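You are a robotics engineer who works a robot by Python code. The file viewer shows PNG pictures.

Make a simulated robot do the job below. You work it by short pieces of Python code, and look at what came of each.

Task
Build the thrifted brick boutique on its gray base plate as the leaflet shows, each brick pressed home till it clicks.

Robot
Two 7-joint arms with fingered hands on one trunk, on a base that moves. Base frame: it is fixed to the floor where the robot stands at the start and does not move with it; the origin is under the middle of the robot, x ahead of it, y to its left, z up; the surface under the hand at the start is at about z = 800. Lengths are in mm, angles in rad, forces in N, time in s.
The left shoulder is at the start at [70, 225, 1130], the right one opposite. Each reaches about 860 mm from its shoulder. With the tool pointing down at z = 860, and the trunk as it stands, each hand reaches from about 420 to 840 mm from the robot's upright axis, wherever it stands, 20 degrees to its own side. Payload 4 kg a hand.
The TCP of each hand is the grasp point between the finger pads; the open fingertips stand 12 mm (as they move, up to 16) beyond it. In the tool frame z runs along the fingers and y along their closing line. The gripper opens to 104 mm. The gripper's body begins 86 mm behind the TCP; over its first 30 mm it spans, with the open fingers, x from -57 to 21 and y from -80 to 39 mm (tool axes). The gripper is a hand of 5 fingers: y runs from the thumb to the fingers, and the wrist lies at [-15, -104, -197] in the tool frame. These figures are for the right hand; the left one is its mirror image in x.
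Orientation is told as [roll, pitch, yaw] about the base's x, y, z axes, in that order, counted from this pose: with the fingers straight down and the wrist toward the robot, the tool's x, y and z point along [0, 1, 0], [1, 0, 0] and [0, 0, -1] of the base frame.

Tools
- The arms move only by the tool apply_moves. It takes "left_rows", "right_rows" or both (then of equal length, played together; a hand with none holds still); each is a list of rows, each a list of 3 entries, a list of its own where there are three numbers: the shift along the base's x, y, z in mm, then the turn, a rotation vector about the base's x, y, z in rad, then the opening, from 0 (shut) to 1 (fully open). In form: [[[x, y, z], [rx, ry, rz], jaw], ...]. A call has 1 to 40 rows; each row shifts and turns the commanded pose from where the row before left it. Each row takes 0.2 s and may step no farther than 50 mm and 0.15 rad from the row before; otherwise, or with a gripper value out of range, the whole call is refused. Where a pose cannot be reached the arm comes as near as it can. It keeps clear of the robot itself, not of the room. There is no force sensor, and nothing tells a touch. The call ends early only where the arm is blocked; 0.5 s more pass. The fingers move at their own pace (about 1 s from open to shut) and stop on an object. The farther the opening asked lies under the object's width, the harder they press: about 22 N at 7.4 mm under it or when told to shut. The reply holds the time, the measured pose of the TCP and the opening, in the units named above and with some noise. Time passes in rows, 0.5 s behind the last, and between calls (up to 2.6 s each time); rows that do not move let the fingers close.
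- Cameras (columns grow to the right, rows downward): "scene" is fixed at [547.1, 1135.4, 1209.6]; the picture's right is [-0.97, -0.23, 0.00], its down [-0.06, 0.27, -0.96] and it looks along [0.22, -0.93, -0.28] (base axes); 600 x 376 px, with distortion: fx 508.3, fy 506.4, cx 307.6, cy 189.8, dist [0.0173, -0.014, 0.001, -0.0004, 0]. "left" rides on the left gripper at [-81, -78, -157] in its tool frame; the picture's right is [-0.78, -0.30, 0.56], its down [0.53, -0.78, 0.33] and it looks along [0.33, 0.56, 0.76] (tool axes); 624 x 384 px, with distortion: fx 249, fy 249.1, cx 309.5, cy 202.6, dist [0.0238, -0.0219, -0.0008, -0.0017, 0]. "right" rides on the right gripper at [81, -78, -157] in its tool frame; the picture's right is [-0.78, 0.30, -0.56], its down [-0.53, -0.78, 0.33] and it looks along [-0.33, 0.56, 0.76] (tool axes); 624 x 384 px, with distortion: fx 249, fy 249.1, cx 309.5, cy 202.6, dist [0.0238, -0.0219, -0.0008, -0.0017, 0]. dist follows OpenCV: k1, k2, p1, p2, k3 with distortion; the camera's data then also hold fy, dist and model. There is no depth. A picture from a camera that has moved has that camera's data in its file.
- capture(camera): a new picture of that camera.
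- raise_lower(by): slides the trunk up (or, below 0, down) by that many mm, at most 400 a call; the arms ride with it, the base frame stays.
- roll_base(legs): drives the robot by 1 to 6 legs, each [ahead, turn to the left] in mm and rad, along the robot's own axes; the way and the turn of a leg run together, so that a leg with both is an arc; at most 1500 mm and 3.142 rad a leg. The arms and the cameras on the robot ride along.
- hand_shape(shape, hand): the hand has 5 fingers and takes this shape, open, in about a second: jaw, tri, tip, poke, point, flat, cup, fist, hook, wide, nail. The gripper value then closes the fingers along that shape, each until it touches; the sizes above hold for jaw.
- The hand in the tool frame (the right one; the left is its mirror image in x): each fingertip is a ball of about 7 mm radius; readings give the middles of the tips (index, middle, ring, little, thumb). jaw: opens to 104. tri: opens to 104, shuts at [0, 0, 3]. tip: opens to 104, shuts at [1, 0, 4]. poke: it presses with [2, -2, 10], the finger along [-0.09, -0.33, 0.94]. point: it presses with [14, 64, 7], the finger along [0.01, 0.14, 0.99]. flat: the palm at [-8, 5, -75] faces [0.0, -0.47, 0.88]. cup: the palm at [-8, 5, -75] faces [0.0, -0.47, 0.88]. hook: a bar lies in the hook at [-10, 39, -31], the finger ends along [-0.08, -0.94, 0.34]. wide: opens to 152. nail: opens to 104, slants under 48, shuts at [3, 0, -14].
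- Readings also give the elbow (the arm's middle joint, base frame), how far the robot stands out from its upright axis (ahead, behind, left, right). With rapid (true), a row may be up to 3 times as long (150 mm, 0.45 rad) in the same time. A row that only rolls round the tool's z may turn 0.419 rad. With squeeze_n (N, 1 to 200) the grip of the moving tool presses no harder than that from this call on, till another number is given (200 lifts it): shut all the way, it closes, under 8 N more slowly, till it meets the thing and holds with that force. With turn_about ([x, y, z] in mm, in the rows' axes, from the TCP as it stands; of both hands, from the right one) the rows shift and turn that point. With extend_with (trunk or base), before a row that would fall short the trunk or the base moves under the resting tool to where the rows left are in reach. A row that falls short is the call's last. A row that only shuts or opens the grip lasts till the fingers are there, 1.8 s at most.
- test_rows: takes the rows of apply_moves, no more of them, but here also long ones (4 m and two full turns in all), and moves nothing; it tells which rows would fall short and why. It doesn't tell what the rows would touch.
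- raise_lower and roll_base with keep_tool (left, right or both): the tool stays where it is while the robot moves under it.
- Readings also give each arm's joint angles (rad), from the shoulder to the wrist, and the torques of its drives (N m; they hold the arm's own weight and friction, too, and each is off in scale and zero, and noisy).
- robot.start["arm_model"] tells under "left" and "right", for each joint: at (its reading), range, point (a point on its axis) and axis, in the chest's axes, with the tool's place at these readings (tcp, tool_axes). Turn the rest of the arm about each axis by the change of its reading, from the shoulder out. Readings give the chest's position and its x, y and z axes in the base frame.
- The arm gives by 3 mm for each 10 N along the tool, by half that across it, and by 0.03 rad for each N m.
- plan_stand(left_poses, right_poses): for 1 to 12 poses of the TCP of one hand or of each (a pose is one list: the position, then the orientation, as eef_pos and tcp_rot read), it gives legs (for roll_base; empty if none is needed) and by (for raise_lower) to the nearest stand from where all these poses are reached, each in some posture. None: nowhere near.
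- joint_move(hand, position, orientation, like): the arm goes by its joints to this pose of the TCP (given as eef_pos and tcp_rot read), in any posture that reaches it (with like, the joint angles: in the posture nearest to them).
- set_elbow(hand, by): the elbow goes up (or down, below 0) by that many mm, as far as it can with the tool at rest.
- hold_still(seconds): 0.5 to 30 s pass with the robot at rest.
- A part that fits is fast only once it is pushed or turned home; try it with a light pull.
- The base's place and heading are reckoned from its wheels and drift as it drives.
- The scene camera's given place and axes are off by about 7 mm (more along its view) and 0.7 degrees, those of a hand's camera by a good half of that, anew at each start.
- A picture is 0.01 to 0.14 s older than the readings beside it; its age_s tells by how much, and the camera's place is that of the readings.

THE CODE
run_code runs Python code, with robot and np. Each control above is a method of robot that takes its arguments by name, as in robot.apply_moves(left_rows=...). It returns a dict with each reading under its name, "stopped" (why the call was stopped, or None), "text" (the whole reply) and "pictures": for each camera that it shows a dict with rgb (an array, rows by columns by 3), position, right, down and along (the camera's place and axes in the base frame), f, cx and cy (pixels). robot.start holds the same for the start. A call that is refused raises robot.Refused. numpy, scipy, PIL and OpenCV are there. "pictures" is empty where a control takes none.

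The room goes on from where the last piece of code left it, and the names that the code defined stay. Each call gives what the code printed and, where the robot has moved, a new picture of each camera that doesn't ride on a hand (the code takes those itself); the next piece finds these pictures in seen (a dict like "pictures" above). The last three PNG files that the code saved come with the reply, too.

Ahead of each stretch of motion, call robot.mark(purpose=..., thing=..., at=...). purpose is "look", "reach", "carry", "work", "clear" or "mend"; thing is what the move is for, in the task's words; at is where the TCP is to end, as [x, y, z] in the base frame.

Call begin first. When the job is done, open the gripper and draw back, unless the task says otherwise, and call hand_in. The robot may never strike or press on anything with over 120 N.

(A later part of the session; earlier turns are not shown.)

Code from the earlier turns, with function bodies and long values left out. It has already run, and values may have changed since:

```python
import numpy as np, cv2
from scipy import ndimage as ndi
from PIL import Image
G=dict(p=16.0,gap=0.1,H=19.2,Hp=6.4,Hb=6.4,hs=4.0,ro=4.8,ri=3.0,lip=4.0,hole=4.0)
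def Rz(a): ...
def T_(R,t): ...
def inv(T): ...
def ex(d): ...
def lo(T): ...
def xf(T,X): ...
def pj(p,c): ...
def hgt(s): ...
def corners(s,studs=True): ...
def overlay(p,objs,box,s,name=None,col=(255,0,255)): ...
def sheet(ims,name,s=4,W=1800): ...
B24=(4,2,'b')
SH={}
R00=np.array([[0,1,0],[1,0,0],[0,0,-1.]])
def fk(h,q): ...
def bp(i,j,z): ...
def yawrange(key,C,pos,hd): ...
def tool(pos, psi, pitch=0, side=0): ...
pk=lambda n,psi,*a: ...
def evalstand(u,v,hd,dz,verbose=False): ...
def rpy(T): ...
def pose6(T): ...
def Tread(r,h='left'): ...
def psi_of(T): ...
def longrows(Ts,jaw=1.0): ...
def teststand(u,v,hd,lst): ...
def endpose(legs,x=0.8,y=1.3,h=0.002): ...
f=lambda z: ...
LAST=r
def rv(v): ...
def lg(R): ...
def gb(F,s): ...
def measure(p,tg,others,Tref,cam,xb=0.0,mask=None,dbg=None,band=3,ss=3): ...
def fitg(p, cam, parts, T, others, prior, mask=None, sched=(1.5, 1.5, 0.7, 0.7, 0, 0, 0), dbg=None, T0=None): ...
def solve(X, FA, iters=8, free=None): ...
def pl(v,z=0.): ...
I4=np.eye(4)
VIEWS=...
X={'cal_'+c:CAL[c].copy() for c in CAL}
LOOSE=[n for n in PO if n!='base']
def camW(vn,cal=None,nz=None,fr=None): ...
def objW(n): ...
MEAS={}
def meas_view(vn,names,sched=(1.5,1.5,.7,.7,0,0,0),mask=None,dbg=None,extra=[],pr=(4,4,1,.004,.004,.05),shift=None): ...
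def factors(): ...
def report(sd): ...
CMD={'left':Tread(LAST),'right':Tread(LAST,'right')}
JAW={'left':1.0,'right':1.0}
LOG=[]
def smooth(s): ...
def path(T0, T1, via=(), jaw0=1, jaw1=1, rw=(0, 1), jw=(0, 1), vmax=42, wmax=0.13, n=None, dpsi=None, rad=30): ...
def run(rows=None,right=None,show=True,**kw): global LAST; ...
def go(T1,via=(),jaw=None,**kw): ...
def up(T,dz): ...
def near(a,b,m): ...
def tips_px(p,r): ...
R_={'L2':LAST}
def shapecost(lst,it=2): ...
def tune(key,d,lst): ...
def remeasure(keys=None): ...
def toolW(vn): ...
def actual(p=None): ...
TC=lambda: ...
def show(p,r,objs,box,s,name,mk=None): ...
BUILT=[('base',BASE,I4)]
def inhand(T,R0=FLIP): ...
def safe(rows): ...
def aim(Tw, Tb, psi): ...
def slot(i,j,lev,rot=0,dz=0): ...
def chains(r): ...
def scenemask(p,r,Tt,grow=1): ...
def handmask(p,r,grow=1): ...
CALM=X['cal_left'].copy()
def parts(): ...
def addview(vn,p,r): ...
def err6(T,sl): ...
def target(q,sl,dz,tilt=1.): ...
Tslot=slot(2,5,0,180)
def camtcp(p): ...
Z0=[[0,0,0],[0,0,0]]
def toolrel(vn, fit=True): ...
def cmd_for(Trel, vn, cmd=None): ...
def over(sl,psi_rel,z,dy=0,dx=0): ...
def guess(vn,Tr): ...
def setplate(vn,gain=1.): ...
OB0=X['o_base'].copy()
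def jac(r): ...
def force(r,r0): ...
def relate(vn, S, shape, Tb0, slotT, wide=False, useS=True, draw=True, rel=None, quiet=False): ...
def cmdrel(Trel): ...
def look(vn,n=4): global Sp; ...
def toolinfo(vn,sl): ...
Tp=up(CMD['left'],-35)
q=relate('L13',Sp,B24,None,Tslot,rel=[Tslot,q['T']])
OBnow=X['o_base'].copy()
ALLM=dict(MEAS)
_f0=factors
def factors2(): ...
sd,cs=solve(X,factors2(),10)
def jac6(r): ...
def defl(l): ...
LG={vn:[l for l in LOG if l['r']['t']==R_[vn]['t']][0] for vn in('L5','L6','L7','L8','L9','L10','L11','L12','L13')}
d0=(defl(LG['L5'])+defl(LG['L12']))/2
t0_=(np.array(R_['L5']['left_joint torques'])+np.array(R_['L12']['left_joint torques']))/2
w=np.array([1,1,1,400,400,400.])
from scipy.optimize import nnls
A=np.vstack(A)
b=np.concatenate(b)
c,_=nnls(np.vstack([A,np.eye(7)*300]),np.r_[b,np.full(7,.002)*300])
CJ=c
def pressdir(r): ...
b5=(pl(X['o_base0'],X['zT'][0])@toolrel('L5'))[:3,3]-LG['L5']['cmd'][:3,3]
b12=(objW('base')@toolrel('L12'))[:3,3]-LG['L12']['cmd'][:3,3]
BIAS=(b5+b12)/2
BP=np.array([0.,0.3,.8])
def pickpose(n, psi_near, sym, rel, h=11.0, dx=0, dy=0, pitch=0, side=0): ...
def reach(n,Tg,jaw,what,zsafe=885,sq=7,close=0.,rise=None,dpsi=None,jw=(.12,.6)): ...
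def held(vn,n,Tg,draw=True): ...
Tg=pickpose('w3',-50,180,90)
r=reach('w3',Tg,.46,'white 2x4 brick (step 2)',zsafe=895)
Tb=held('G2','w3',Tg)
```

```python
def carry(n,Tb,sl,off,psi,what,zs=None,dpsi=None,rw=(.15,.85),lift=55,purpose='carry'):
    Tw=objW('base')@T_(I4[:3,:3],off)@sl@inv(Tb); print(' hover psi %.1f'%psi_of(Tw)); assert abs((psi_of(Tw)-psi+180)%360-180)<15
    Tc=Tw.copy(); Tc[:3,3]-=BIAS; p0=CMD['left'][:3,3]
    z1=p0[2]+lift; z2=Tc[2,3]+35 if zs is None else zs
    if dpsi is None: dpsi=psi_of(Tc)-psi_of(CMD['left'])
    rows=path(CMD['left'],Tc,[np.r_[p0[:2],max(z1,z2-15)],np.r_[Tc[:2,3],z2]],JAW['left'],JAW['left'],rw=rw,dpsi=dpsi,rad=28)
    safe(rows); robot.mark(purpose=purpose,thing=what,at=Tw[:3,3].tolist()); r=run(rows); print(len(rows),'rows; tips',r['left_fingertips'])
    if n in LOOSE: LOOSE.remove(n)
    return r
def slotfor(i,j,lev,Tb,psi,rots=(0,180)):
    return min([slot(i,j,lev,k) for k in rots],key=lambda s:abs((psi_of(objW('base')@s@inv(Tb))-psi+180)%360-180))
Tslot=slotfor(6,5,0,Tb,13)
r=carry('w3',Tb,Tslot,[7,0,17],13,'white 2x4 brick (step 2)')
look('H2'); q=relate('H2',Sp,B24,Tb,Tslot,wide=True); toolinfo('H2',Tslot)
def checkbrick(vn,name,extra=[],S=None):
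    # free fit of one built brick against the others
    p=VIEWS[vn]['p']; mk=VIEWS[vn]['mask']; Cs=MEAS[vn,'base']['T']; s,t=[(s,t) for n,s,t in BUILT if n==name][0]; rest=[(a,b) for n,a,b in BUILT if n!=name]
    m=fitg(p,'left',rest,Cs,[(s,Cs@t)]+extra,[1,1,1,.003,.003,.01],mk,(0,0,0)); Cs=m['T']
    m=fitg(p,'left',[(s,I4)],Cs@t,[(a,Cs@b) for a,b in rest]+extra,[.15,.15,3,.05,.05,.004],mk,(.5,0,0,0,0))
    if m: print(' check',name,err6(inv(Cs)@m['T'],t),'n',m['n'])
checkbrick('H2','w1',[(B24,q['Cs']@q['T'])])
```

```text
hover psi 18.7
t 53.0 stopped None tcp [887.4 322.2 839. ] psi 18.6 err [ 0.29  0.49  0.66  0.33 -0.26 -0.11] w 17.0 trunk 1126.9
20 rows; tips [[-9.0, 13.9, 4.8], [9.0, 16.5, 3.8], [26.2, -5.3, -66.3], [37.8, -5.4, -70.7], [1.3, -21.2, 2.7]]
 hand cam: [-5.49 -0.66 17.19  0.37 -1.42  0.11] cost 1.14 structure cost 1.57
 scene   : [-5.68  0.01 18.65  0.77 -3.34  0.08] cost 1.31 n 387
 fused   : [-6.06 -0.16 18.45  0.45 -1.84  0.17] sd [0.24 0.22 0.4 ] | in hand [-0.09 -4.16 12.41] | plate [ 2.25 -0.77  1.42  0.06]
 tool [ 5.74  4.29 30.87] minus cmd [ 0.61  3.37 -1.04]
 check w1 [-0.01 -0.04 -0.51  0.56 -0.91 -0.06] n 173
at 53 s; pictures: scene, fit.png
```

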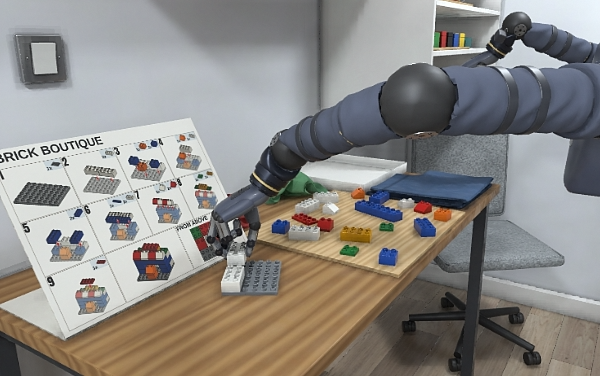

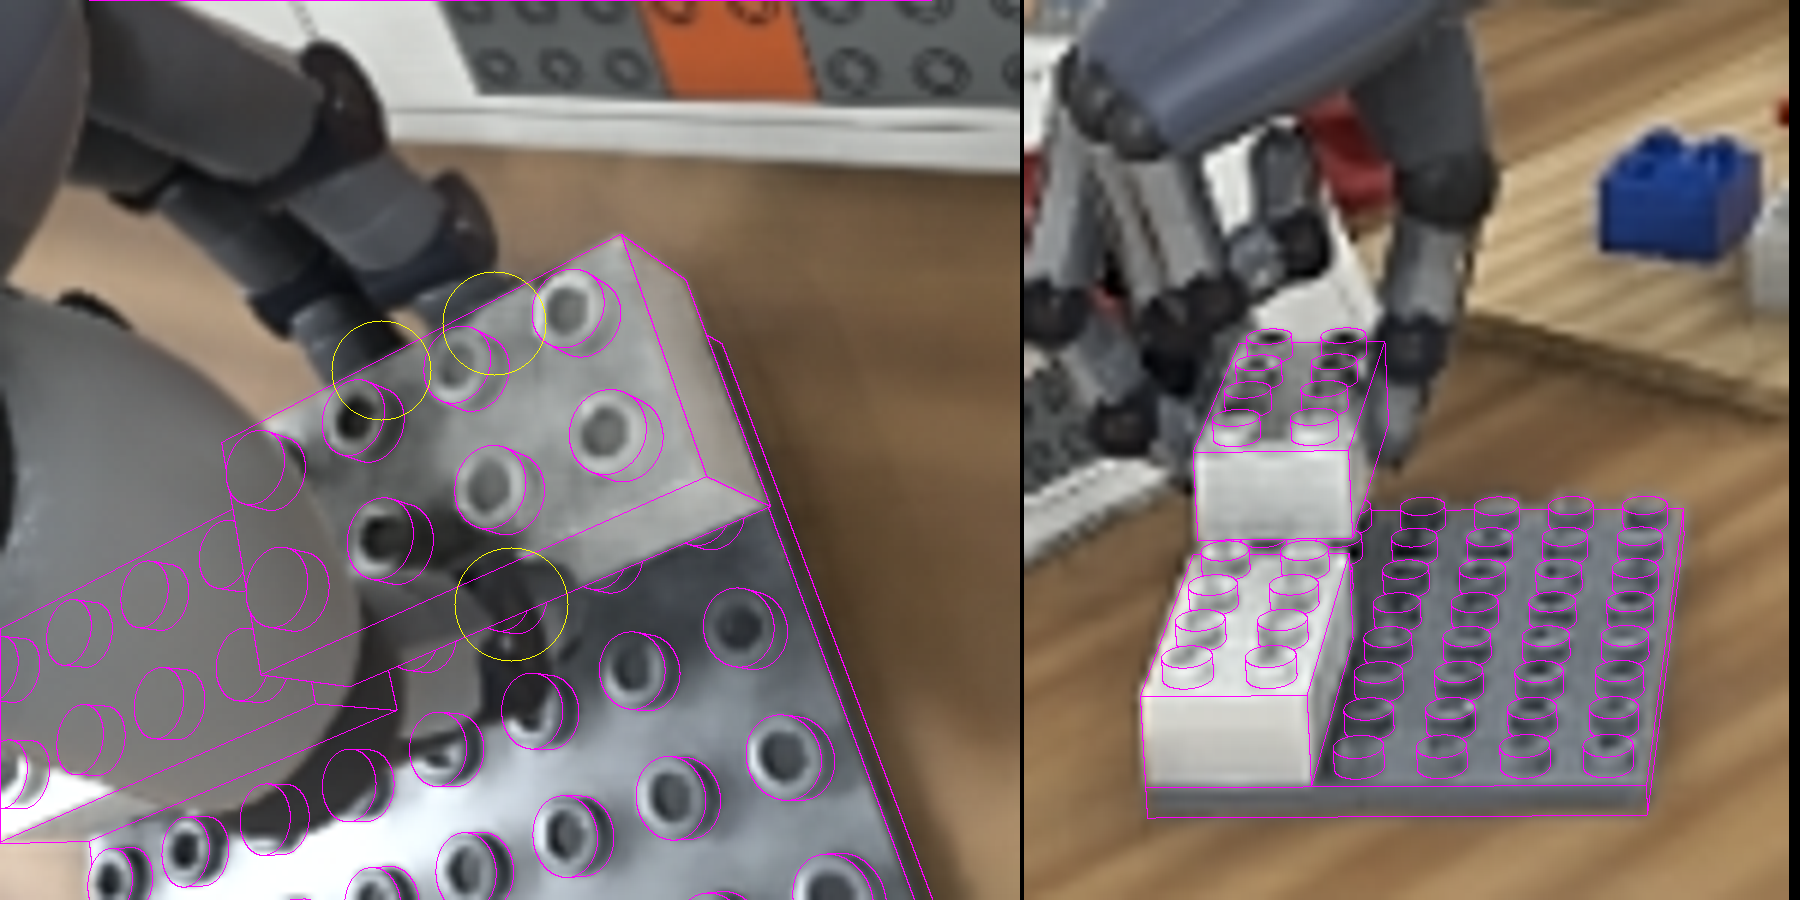

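```python
def setdown(q,sl,what,hi=7.5,lo_=2.0,tilt=.7,off=(0,0,0),n1=3):
    j=JAW['left']; s2=T_(I4[:3,:3],off)@sl; T1=target(q,s2,hi,tilt); T2=up(T1,lo_-hi)
    rows=path(CMD['left'],T1,jaw0=j,jaw1=j,n=n1)+path(T1,T2,jaw0=j,jaw1=j,n=2)
    robot.mark(purpose='carry',thing=what,at=T2[:3,3].tolist()); r=run(rows); print(' tips',r['left_fingertips']); return r
setplate('H2',.5)
r=setdown(q,Tslot,'white 2x4 brick (step 2)')
look('D2'); q2=relate('D2',Sp,B24,None,Tslot,rel=[up(Tslot,3.3)]); toolinfo('D2',Tslot)
```

```text
t 54.5 stopped None tcp [886.6 326.9 823.2] psi 18.7 err [ 1.23 -0.89  1.29  0.21  0.04  0.17] w 17.0 trunk 1133.1
 tips [[-9.0, 13.9, 4.8], [9.0, 16.5, 3.8], [26.2, -5.3, -66.3], [37.8, -5.4, -70.7], [1.3, -21.2, 2.7]]
 hand cam: [ 0.41 -0.34  2.41  0.58 -0.32  0.04] cost 1.06 structure cost 1.60
 scene   : [ 0.41 -0.59  2.51  0.67 -0.1  -0.08] cost 1.82 n 256
 fused   : [ 0.41 -0.35  2.4   0.6  -0.31  0.03] sd [0.39 0.33 0.74] | in hand [ 0.61 -3.64 13.6 ] | plate [ 0.24  1.21  1.88 -0.08]
 tool [-0.32  3.97 16.01] minus cmd [0.5  1.93 0.53]
at 54 s; pictures: scene, fit.png
```

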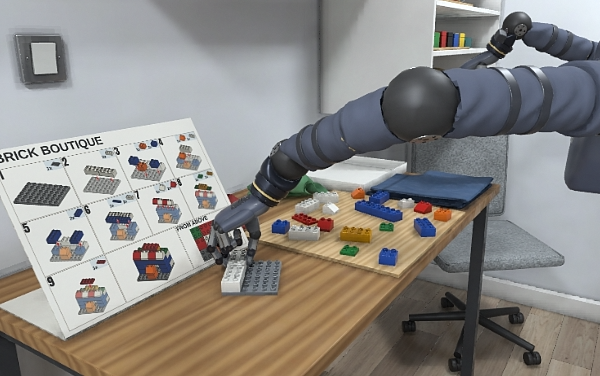

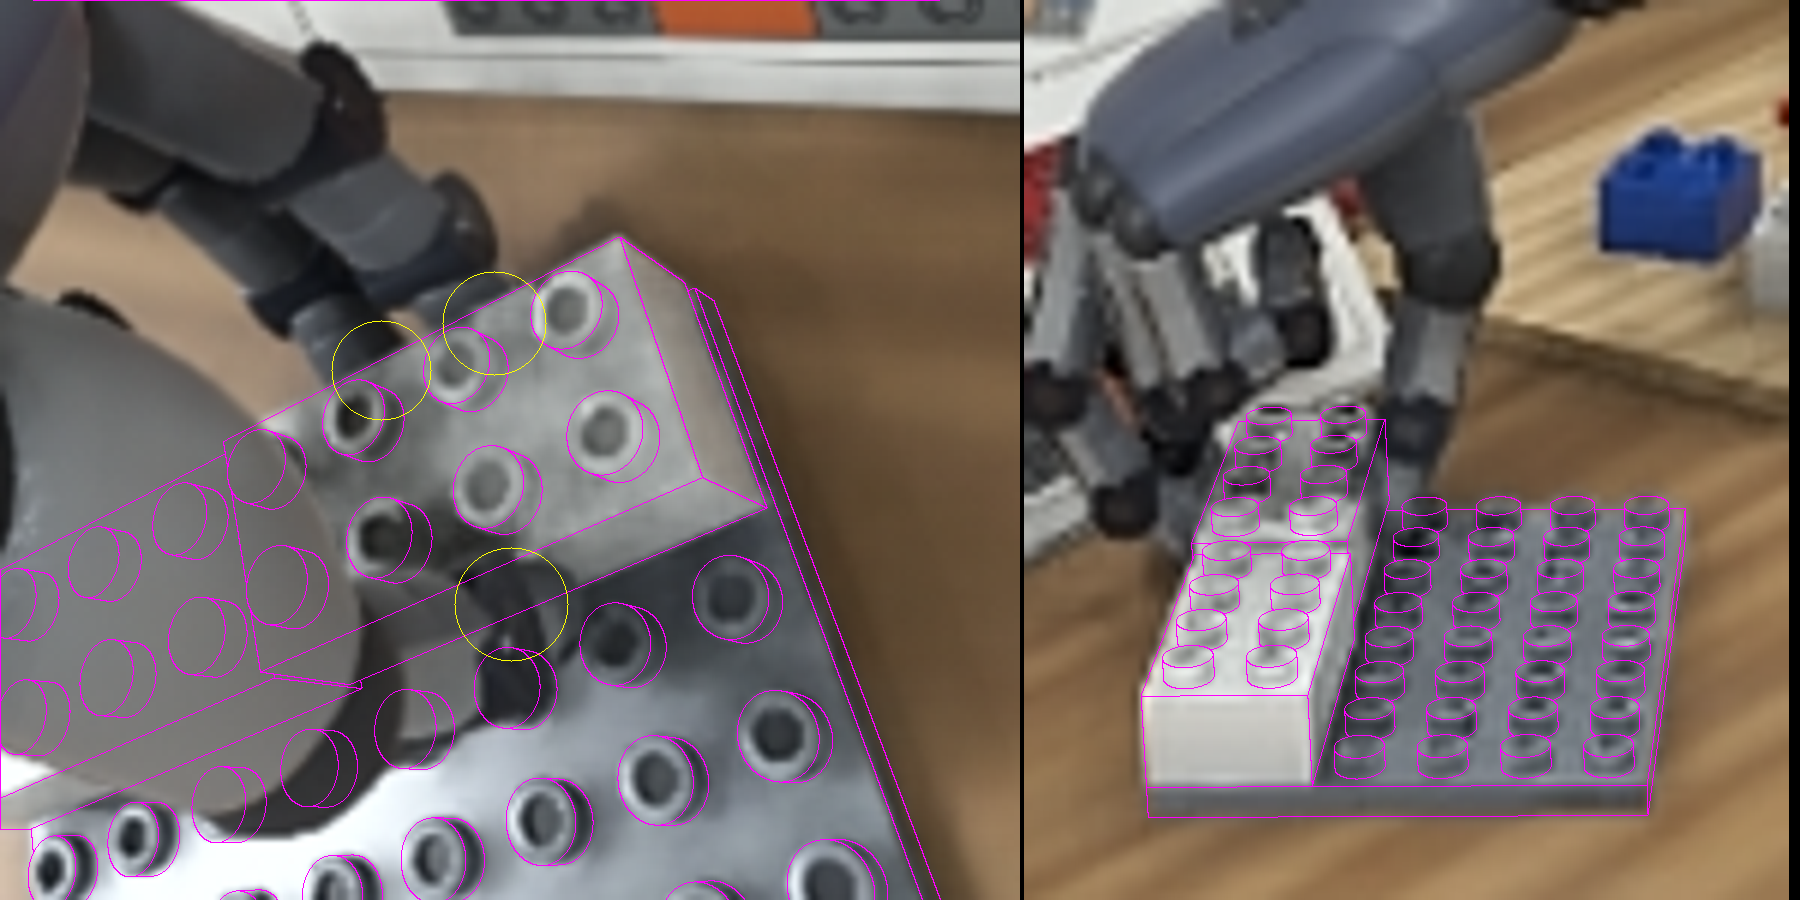

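```python
def freebias(vn,cmd=None): return (objW('base')@toolrel(vn))[:3,3]-(CMD['left'] if cmd is None else cmd)[:3,3]
def pressrows(sl,hh,bias,psi_rel=90,di=0,dj=-5,defl=27,jopen=.40,first=True,clear=7,lat=(-.06,.05)):
    # hh: height of the stud tops over the seat
    Tr=T_(Rz(np.radians(psi_rel))@R00,sl[:3,3]+[di,dj,hh+11+clear]); Ta=objW('base')@Tr; Ta[:3,3]-=bias
    Tp=up(Ta,-(clear+2+defl)); Tp[:2,3]+=np.array(lat)*defl; p0=CMD['left'][:3,3]
    if first: rows=[Z0+[jopen]]+path(CMD['left'],Ta,[np.r_[p0[:2],Ta[2,3]-3]],jopen,jopen,n=3,rw=(.6,1),rad=6)+[Z0+[0.]]
    else: rows=path(CMD['left'],Ta,[np.r_[p0[:2],Ta[2,3]]],0,0,n=3,rw=(.7,1),rad=3)
    Tm=up(Ta,-(clear-2)); rows+=path(Ta,Tm,jaw0=0,jaw1=0,n=1)+path(Tm,Tp,jaw0=0,jaw1=0,n=4)
    return rows,Tp
def press(sl,shape,bias,what,vn,r0=None,**kw):
    rows,Tp=pressrows(sl,hgt(shape)+G['hs'],bias,**kw); safe(rows); r0=r0 or LAST
    robot.mark(purpose='work',thing=what,at=Tp[:3,3].tolist()); r=run(rows,squeeze_n=200); print(' tips',r['left_fingertips'][:2],r['left_fingertips'][4],'force',force(r,r0)[0])
    look(vn); q=relate(vn,Sp,shape,None,sl,rel=[sl,up(sl,2)]); toolinfo(vn,sl); return q
bias=freebias('D2'); bias[2]=0
q=press(Tslot,B24,bias,'white 2x4 brick (step 2)','P2',di=-1,dj=-4.5)
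```

```text
t 59.6 stopped None tcp [878.8 324.1 838. ] psi 13.9 err [ 3.44 -3.68 26.1  -0.46 -1.47  0.01] w 0.0 trunk 1131.7
 tips [[-9.1, -1.5, 3.6], [9.4, -5.2, -0.2]] [-1.3, -6.2, 1.7] force [-1.04  1.26 35.58]
 hand cam: [ 0.82  1.34  6.12 -2.19 -0.81  0.78] cost 0.89 structure cost 1.77
 scene   : [ 0.73  1.29  6.88 -2.57 -0.75  1.18] cost 1.37 n 353
 fused   : [ 0.67  1.55  6.73 -2.31 -0.91  0.79] sd [0.3  0.29 0.65] | in hand [ 1.03  2.73 24.73] | plate [ 0.08  0.11  0.81 -0.14]
 tool [-0.11 -4.77 31.42] minus cmd [ 2.07 -0.35 25.95]
at 60 s; pictures: scene, fit.png
```

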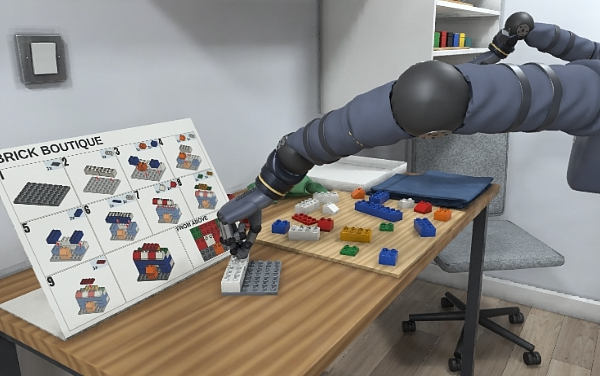

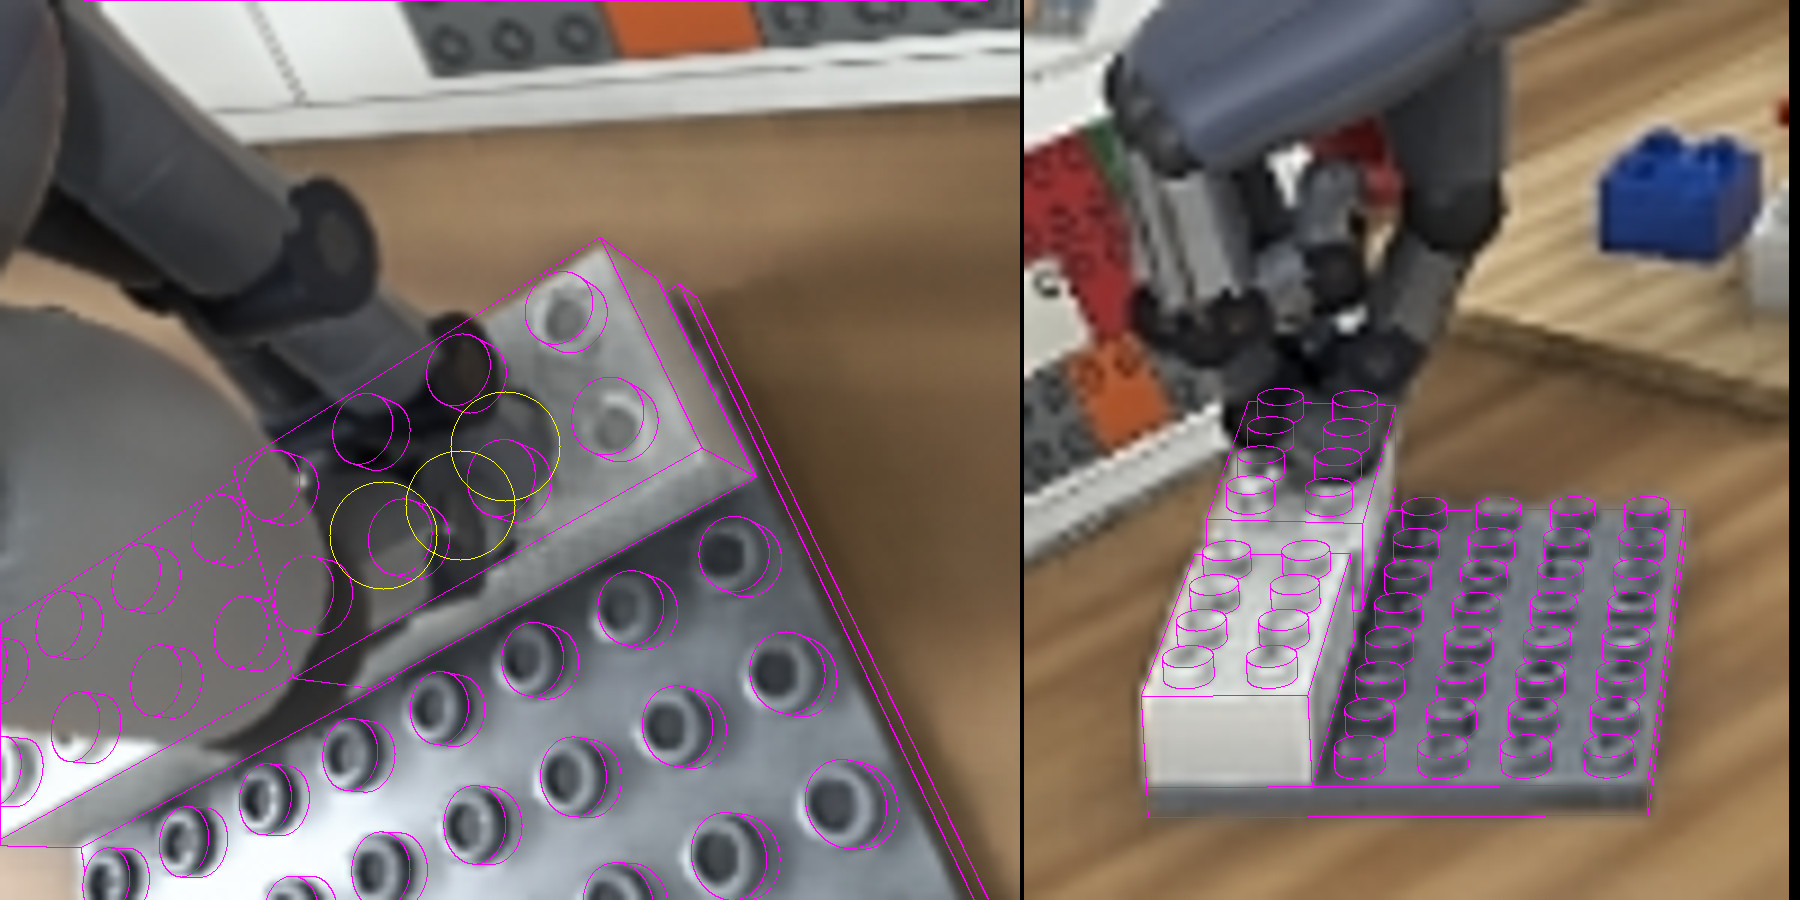

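```python
def seat(vn,S,shape,sl,draw=True,inits=((0,0,0),(1.5,3,0),(1.5,-3,0),(3.3,0,0))):
    # a brick on its studs: only height and tilt are free
    v=VIEWS[vn]; p=v['p']; mk=v['mask']; r=R_[vn]; C0=inv(camW(vn))@objW('base')
    ms=fitg(p,'left',parts(),C0,[(shape,C0@sl)],[3,3,2.5,.003,.003,.02],mk,(1.5,1,.5,0,0)); Cs=ms['T']; MEAS[vn,'base']=ms; st=[(s,Cs@t) for s,t in parts()]
    c=[fitg(p,'left',[(shape,I4)],Cs@sl@ex(np.array([0,0,z,np.radians(a),np.radians(b),0])),st,[.08,.08,3,.06,.06,.003],mk,(.7,.4,0,0,0,0)) for z,a,b in inits]
    m=min([k for k in c if k],key=lambda m:m['cost']); T=inv(Cs)@m['T']; e=err6(T,sl); cz=xf(inv(sl)@T,corners(shape)[::2])[:,2]
    print(' seat (hand cam): z %.2f tilt %.1f %.1f corners'%(e[2],e[3],e[4]),cz,'cost %.2f'%m['cost'])
    C2=inv(camW('S0'))@objW('base'); sm=scenemask(S,r,objW('base')@inv(Cs)@inv(TC()))
    m2=fitg(S,'scene',parts(),C2,[(shape,C2@T)],[1.5,3.,1.,.001,.001,.02],sm,(1,.5,0,0)); C2=m2['T'] if m2 else C2
    m3=fitg(S,'scene',[(shape,I4)],C2@T,[(s,C2@t) for s,t in parts()],[.08,.08,3,.04,.04,.003],sm,(.5,0,0,0)) if m2 else None
    if m3: e3=err6(inv(C2)@m3['T'],sl); print(' seat (scene)   : z %.2f tilt %.1f %.1f n %d'%(e3[2],e3[3],e3[4],m3['n']))
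    if draw:
        c=pj(p,(Cs@T)[:3,3])[0].astype(int); x0=int(np.clip(c[0]-80,0,624-150)); y0=int(np.clip(c[1]-70,0,384-130)); bx=(x0,y0,x0+150,y0+130); b2=(208,205,293,305)
        raw=lambda p,b,s:np.array(Image.fromarray(p['rgb'][b[1]:b[3],b[0]:b[2]]).resize(((b[2]-b[0])*s,(b[3]-b[1])*s),Image.BICUBIC))
        sheet([raw(p,bx,6),show(p,r,st+[(shape,Cs@T)],bx,6,None),raw(S,b2,8),overlay(S,[(s,C2@t) for s,t in parts()]+[(shape,C2@T)],b2,8)],'fit.png',1,W=1810)
    return e
CALM=X['cal_left']*0+CALM
def grow(vn,n): VIEWS[vn]['mask']=ndi.binary_dilation(VIEWS[vn]['mask'],iterations=n)
grow('P2',2); e=seat('P2',Sp,B24,Tslot)
```

```text
seat (hand cam): z 5.34 tilt -8.2 1.3 corners [8.28 3.78 6.9  2.4 ] cost 0.76
 seat (scene)   : z 4.64 tilt -6.5 2.0 n 353
at 60 s; pictures: fit.png
```

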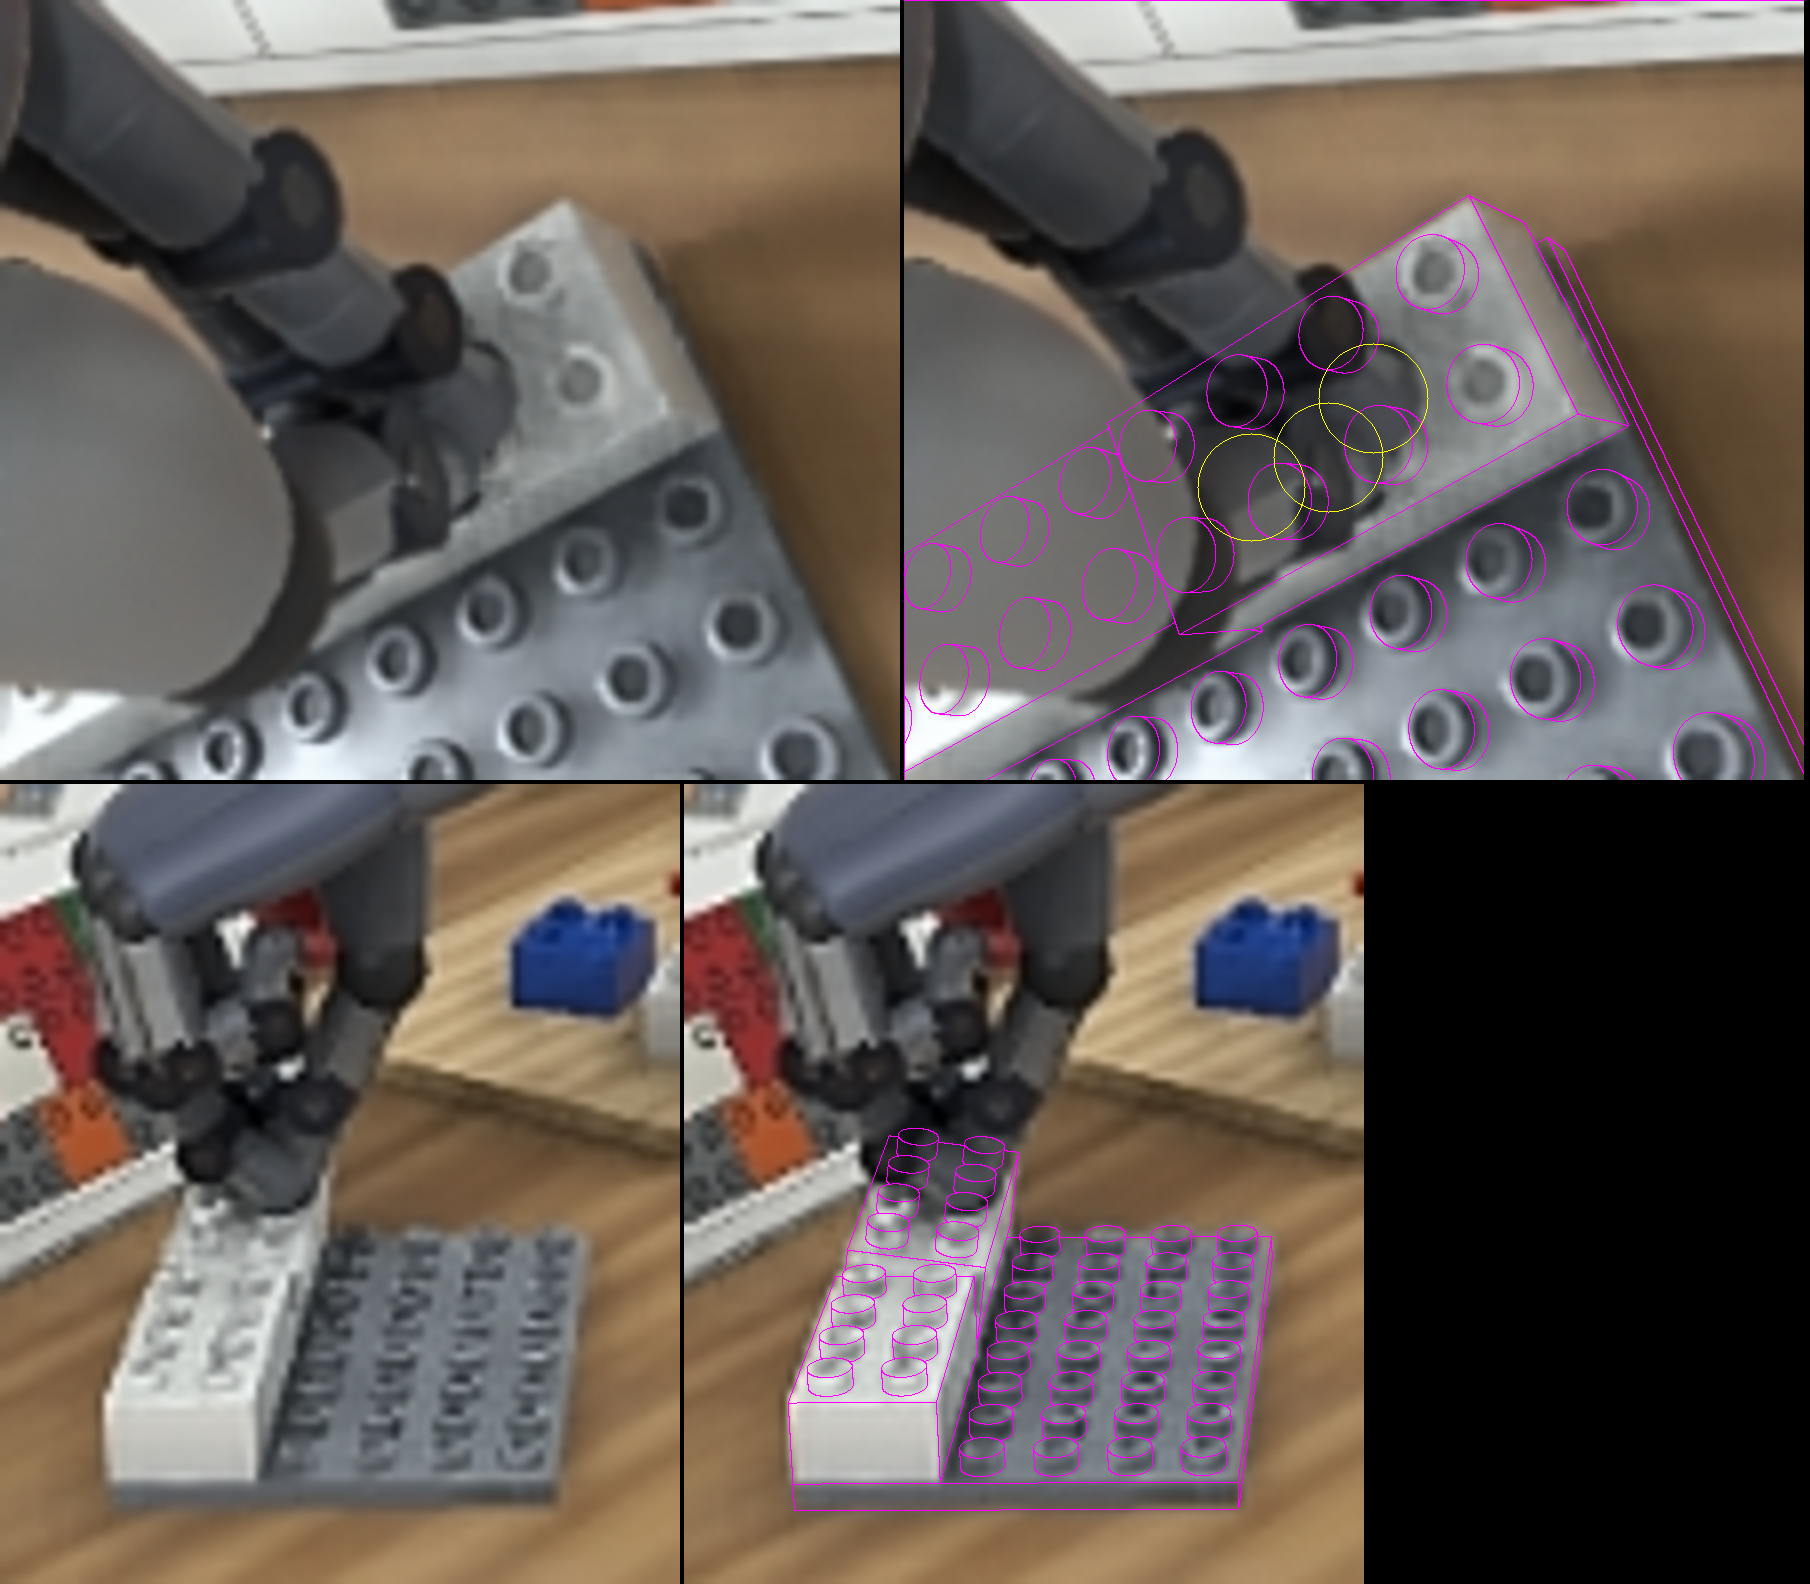

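```python
vn='P2'; p=VIEWS[vn]['p']; mk=VIEWS[vn]['mask']; C0=inv(camW(vn))@objW('base')
for pr in ([3,3,2.5,.003,.003,.02],[3,3,3,.03,.03,.03]):
    ms=fitg(p,'left',parts()[:1],C0,[(B24,C0@up(Tslot,1)),(B24,C0@BUILT[1][2])],pr,mk,(1.5,1.5,1,1,.5,.5,0,0,0,0)); print(lo(inv(C0)@ms['T'])*[1,1,1,57,57,57],ms['cost'])
Cs=ms['T']
for z,a in((0,0),(2,-6),(4,-8)):
    m=fitg(p,'left',[(B24,I4)],Cs@Tslot@ex(np.array([0,0,z,np.radians(a),0,0])),[(s,Cs@t) for s,t in parts()],[1,1,3,.06,.06,.01],mk,(.7,.4,0,0,0,0,0)); print(err6(inv(Cs)@m['T'],Tslot),m['cost'])
show(p,R_[vn],[(s,Cs@t) for s,t in parts()]+[(B24,m['T'])],(230,180,460,384),7,'fit.png')
```

```text
[-0.65  0.19  1.76  0.13 -0.42 -0.1 ] 1.531781306229047
[-0.39  0.17  2.23  0.31 -0.66 -0.14] 1.5328962761462994
[ 0.32  0.38  0.56 -1.51  0.08  0.23] 0.7727282085859581
[-0.05  0.66  2.9  -6.74 -0.69  0.05] 0.7486854863445346
[-0.11  0.94  4.63 -8.28 -1.69  0.35] 0.7942935442120539
at 60 s; pictures: fit.png
```

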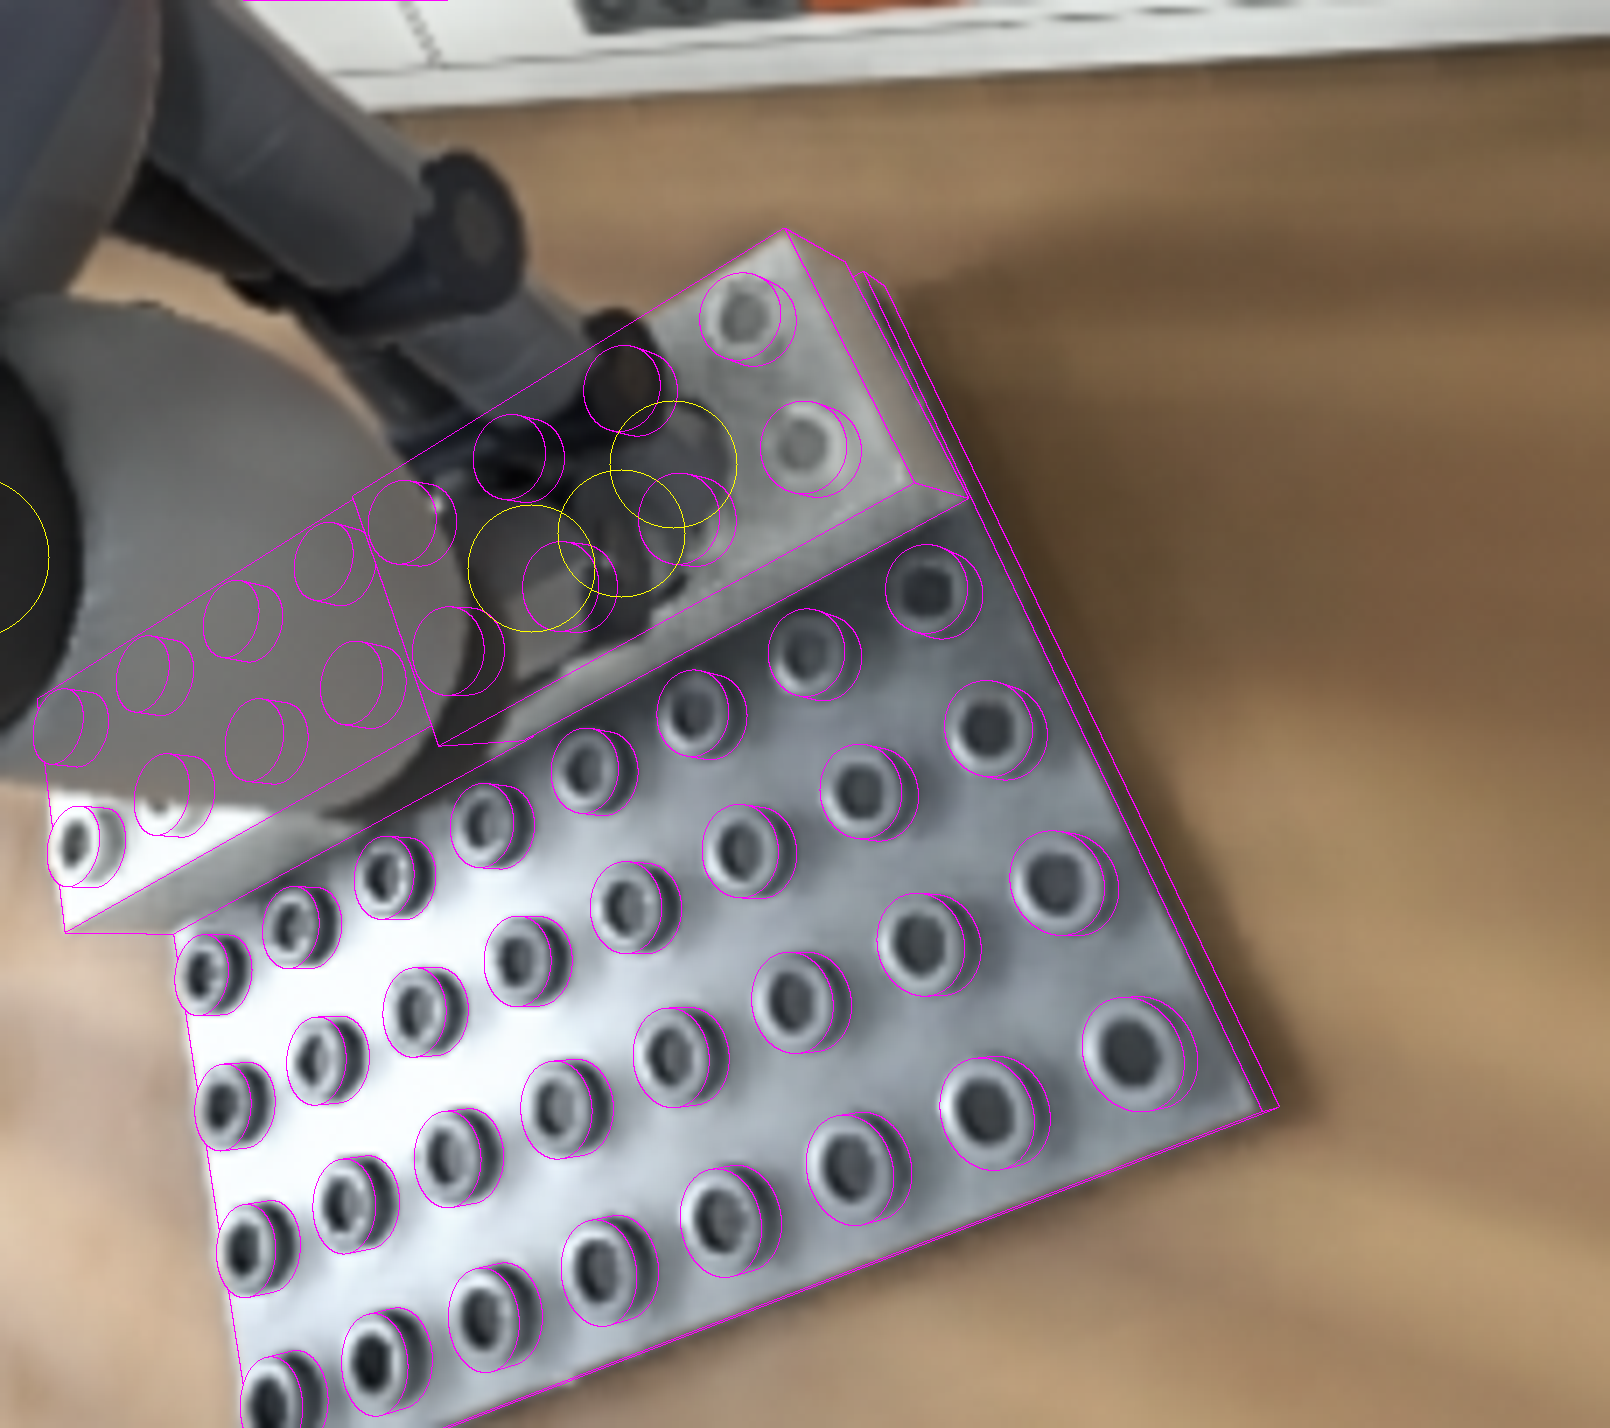

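```python
def pressrows(sl,hh,bias,psi_rel=90,di=0,dj=-1.5,defl=28,jopen=.40,first=True,clear=7,lat=(-.06,.05),jp=.04,pitch=-3):
    Tr=T_(Rz(np.radians(psi_rel))@R00@rv([np.radians(pitch),0,0]),sl[:3,3]+[di,dj,hh+11+clear]); Ta=objW('base')@Tr; Ta[:3,3]-=bias
    Tp=up(Ta,-(clear+2+defl)); Tp[:2,3]+=np.array(lat)*defl; p0=CMD['left'][:3,3]; j=JAW['left']
    if first: rows=[Z0+[jopen]]+path(CMD['left'],Ta,[np.r_[p0[:2],Ta[2,3]-3]],jopen,jopen,n=3,rw=(.6,1),rad=6)+[Z0+[jp]]
    else: rows=path(CMD['left'],Ta,[np.r_[p0[:2],Ta[2,3]]],j,j,n=3,rw=(.7,1),rad=3)+[Z0+[jp]]
    Tm=up(Ta,-(clear-2)); rows+=path(Ta,Tm,jaw0=jp,jaw1=jp,n=1)+path(Tm,Tp,jaw0=jp,jaw1=jp,n=4)
    return rows,Tp
def fitg(p,cam,parts,T,others,prior,mask=None,sched=(1.5,1.5,.7,.7,0,0,0),dbg=None,T0=None):
    # as before, with secant acceleration of the slow directions
    T0=T.copy() if T0 is None else T0; Pm=np.diag(1/np.array(prior,float)**2) if np.ndim(prior)==1 else prior; prev=None; xp=None
    for i,xb in enumerate(sched):
        m=measure(p,[(s,T@t) for s,t in parts],others,T,cam,xb,mask,dbg if i==len(sched)-1 else None)
        if m is None: return None
        Tl=T; d0=lo(inv(T0)@T); A=m[0]+Pm; d=np.linalg.solve(A,m[1]-Pm@d0); st=d
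        if prev is not None and xp==xb and i<len(sched)-1:
            s0,e0=prev; df=d-e0; den=df@A@df
            if den>1e-9:
                gam=np.clip((df@A@d)/den,-3,.7); st=d-gam*(s0+df)
        prev=(st,d); xp=xb; T=T@ex(st)
    return dict(T=T,Tl=Tl,H=m[0],g=m[1],rms=m[2],n=m[3],cost=m[4])
def press(sl,shape,bias,what,vn,r0=None,purpose='work',**kw):
    rows,Tp=pressrows(sl,hgt(shape)+G['hs'],bias,**kw); safe(rows); r0=r0 or LAST
    robot.mark(purpose=purpose,thing=what,at=Tp[:3,3].tolist()); r=run(rows,squeeze_n=200); print(' tips',r['left_fingertips'][:2],r['left_fingertips'][4],'force',force(r,r0)[0])
    look(vn); grow(vn,1); e=seat(vn,Sp,shape,sl,inits=((0,0,0),(2,4,0),(2,-4,0))); toolinfo(vn,sl); return e
e=press(Tslot,B24,bias,'white 2x4 brick (step 2)','P2b',r0=R_['D2'],di=-1,dj=0,first=False,clear=8)
```

```text
t 62.5 stopped None tcp [883.3 326.8 838.8] psi 14.4 err [ 3.63 -2.11 27.9   0.14 -2.43  0.5 ] w 7.7 trunk 1131.0
 tips [[-8.3, 9.0, 3.2], [9.0, 5.6, 2.2]] [-0.1, -10.2, 3.5] force [ 3.85  6.73 36.78]
 seat (hand cam): z 3.33 tilt -1.6 2.1 corners [4.94 4.04 2.62 1.73] cost 0.76
 seat (scene)   : z 3.92 tilt -2.9 2.7 n 358
 tool [-0.09  1.47 33.26] minus cmd [ 3.82  0.   28.79]
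at 62 s; pictures: scene, fit.png
```

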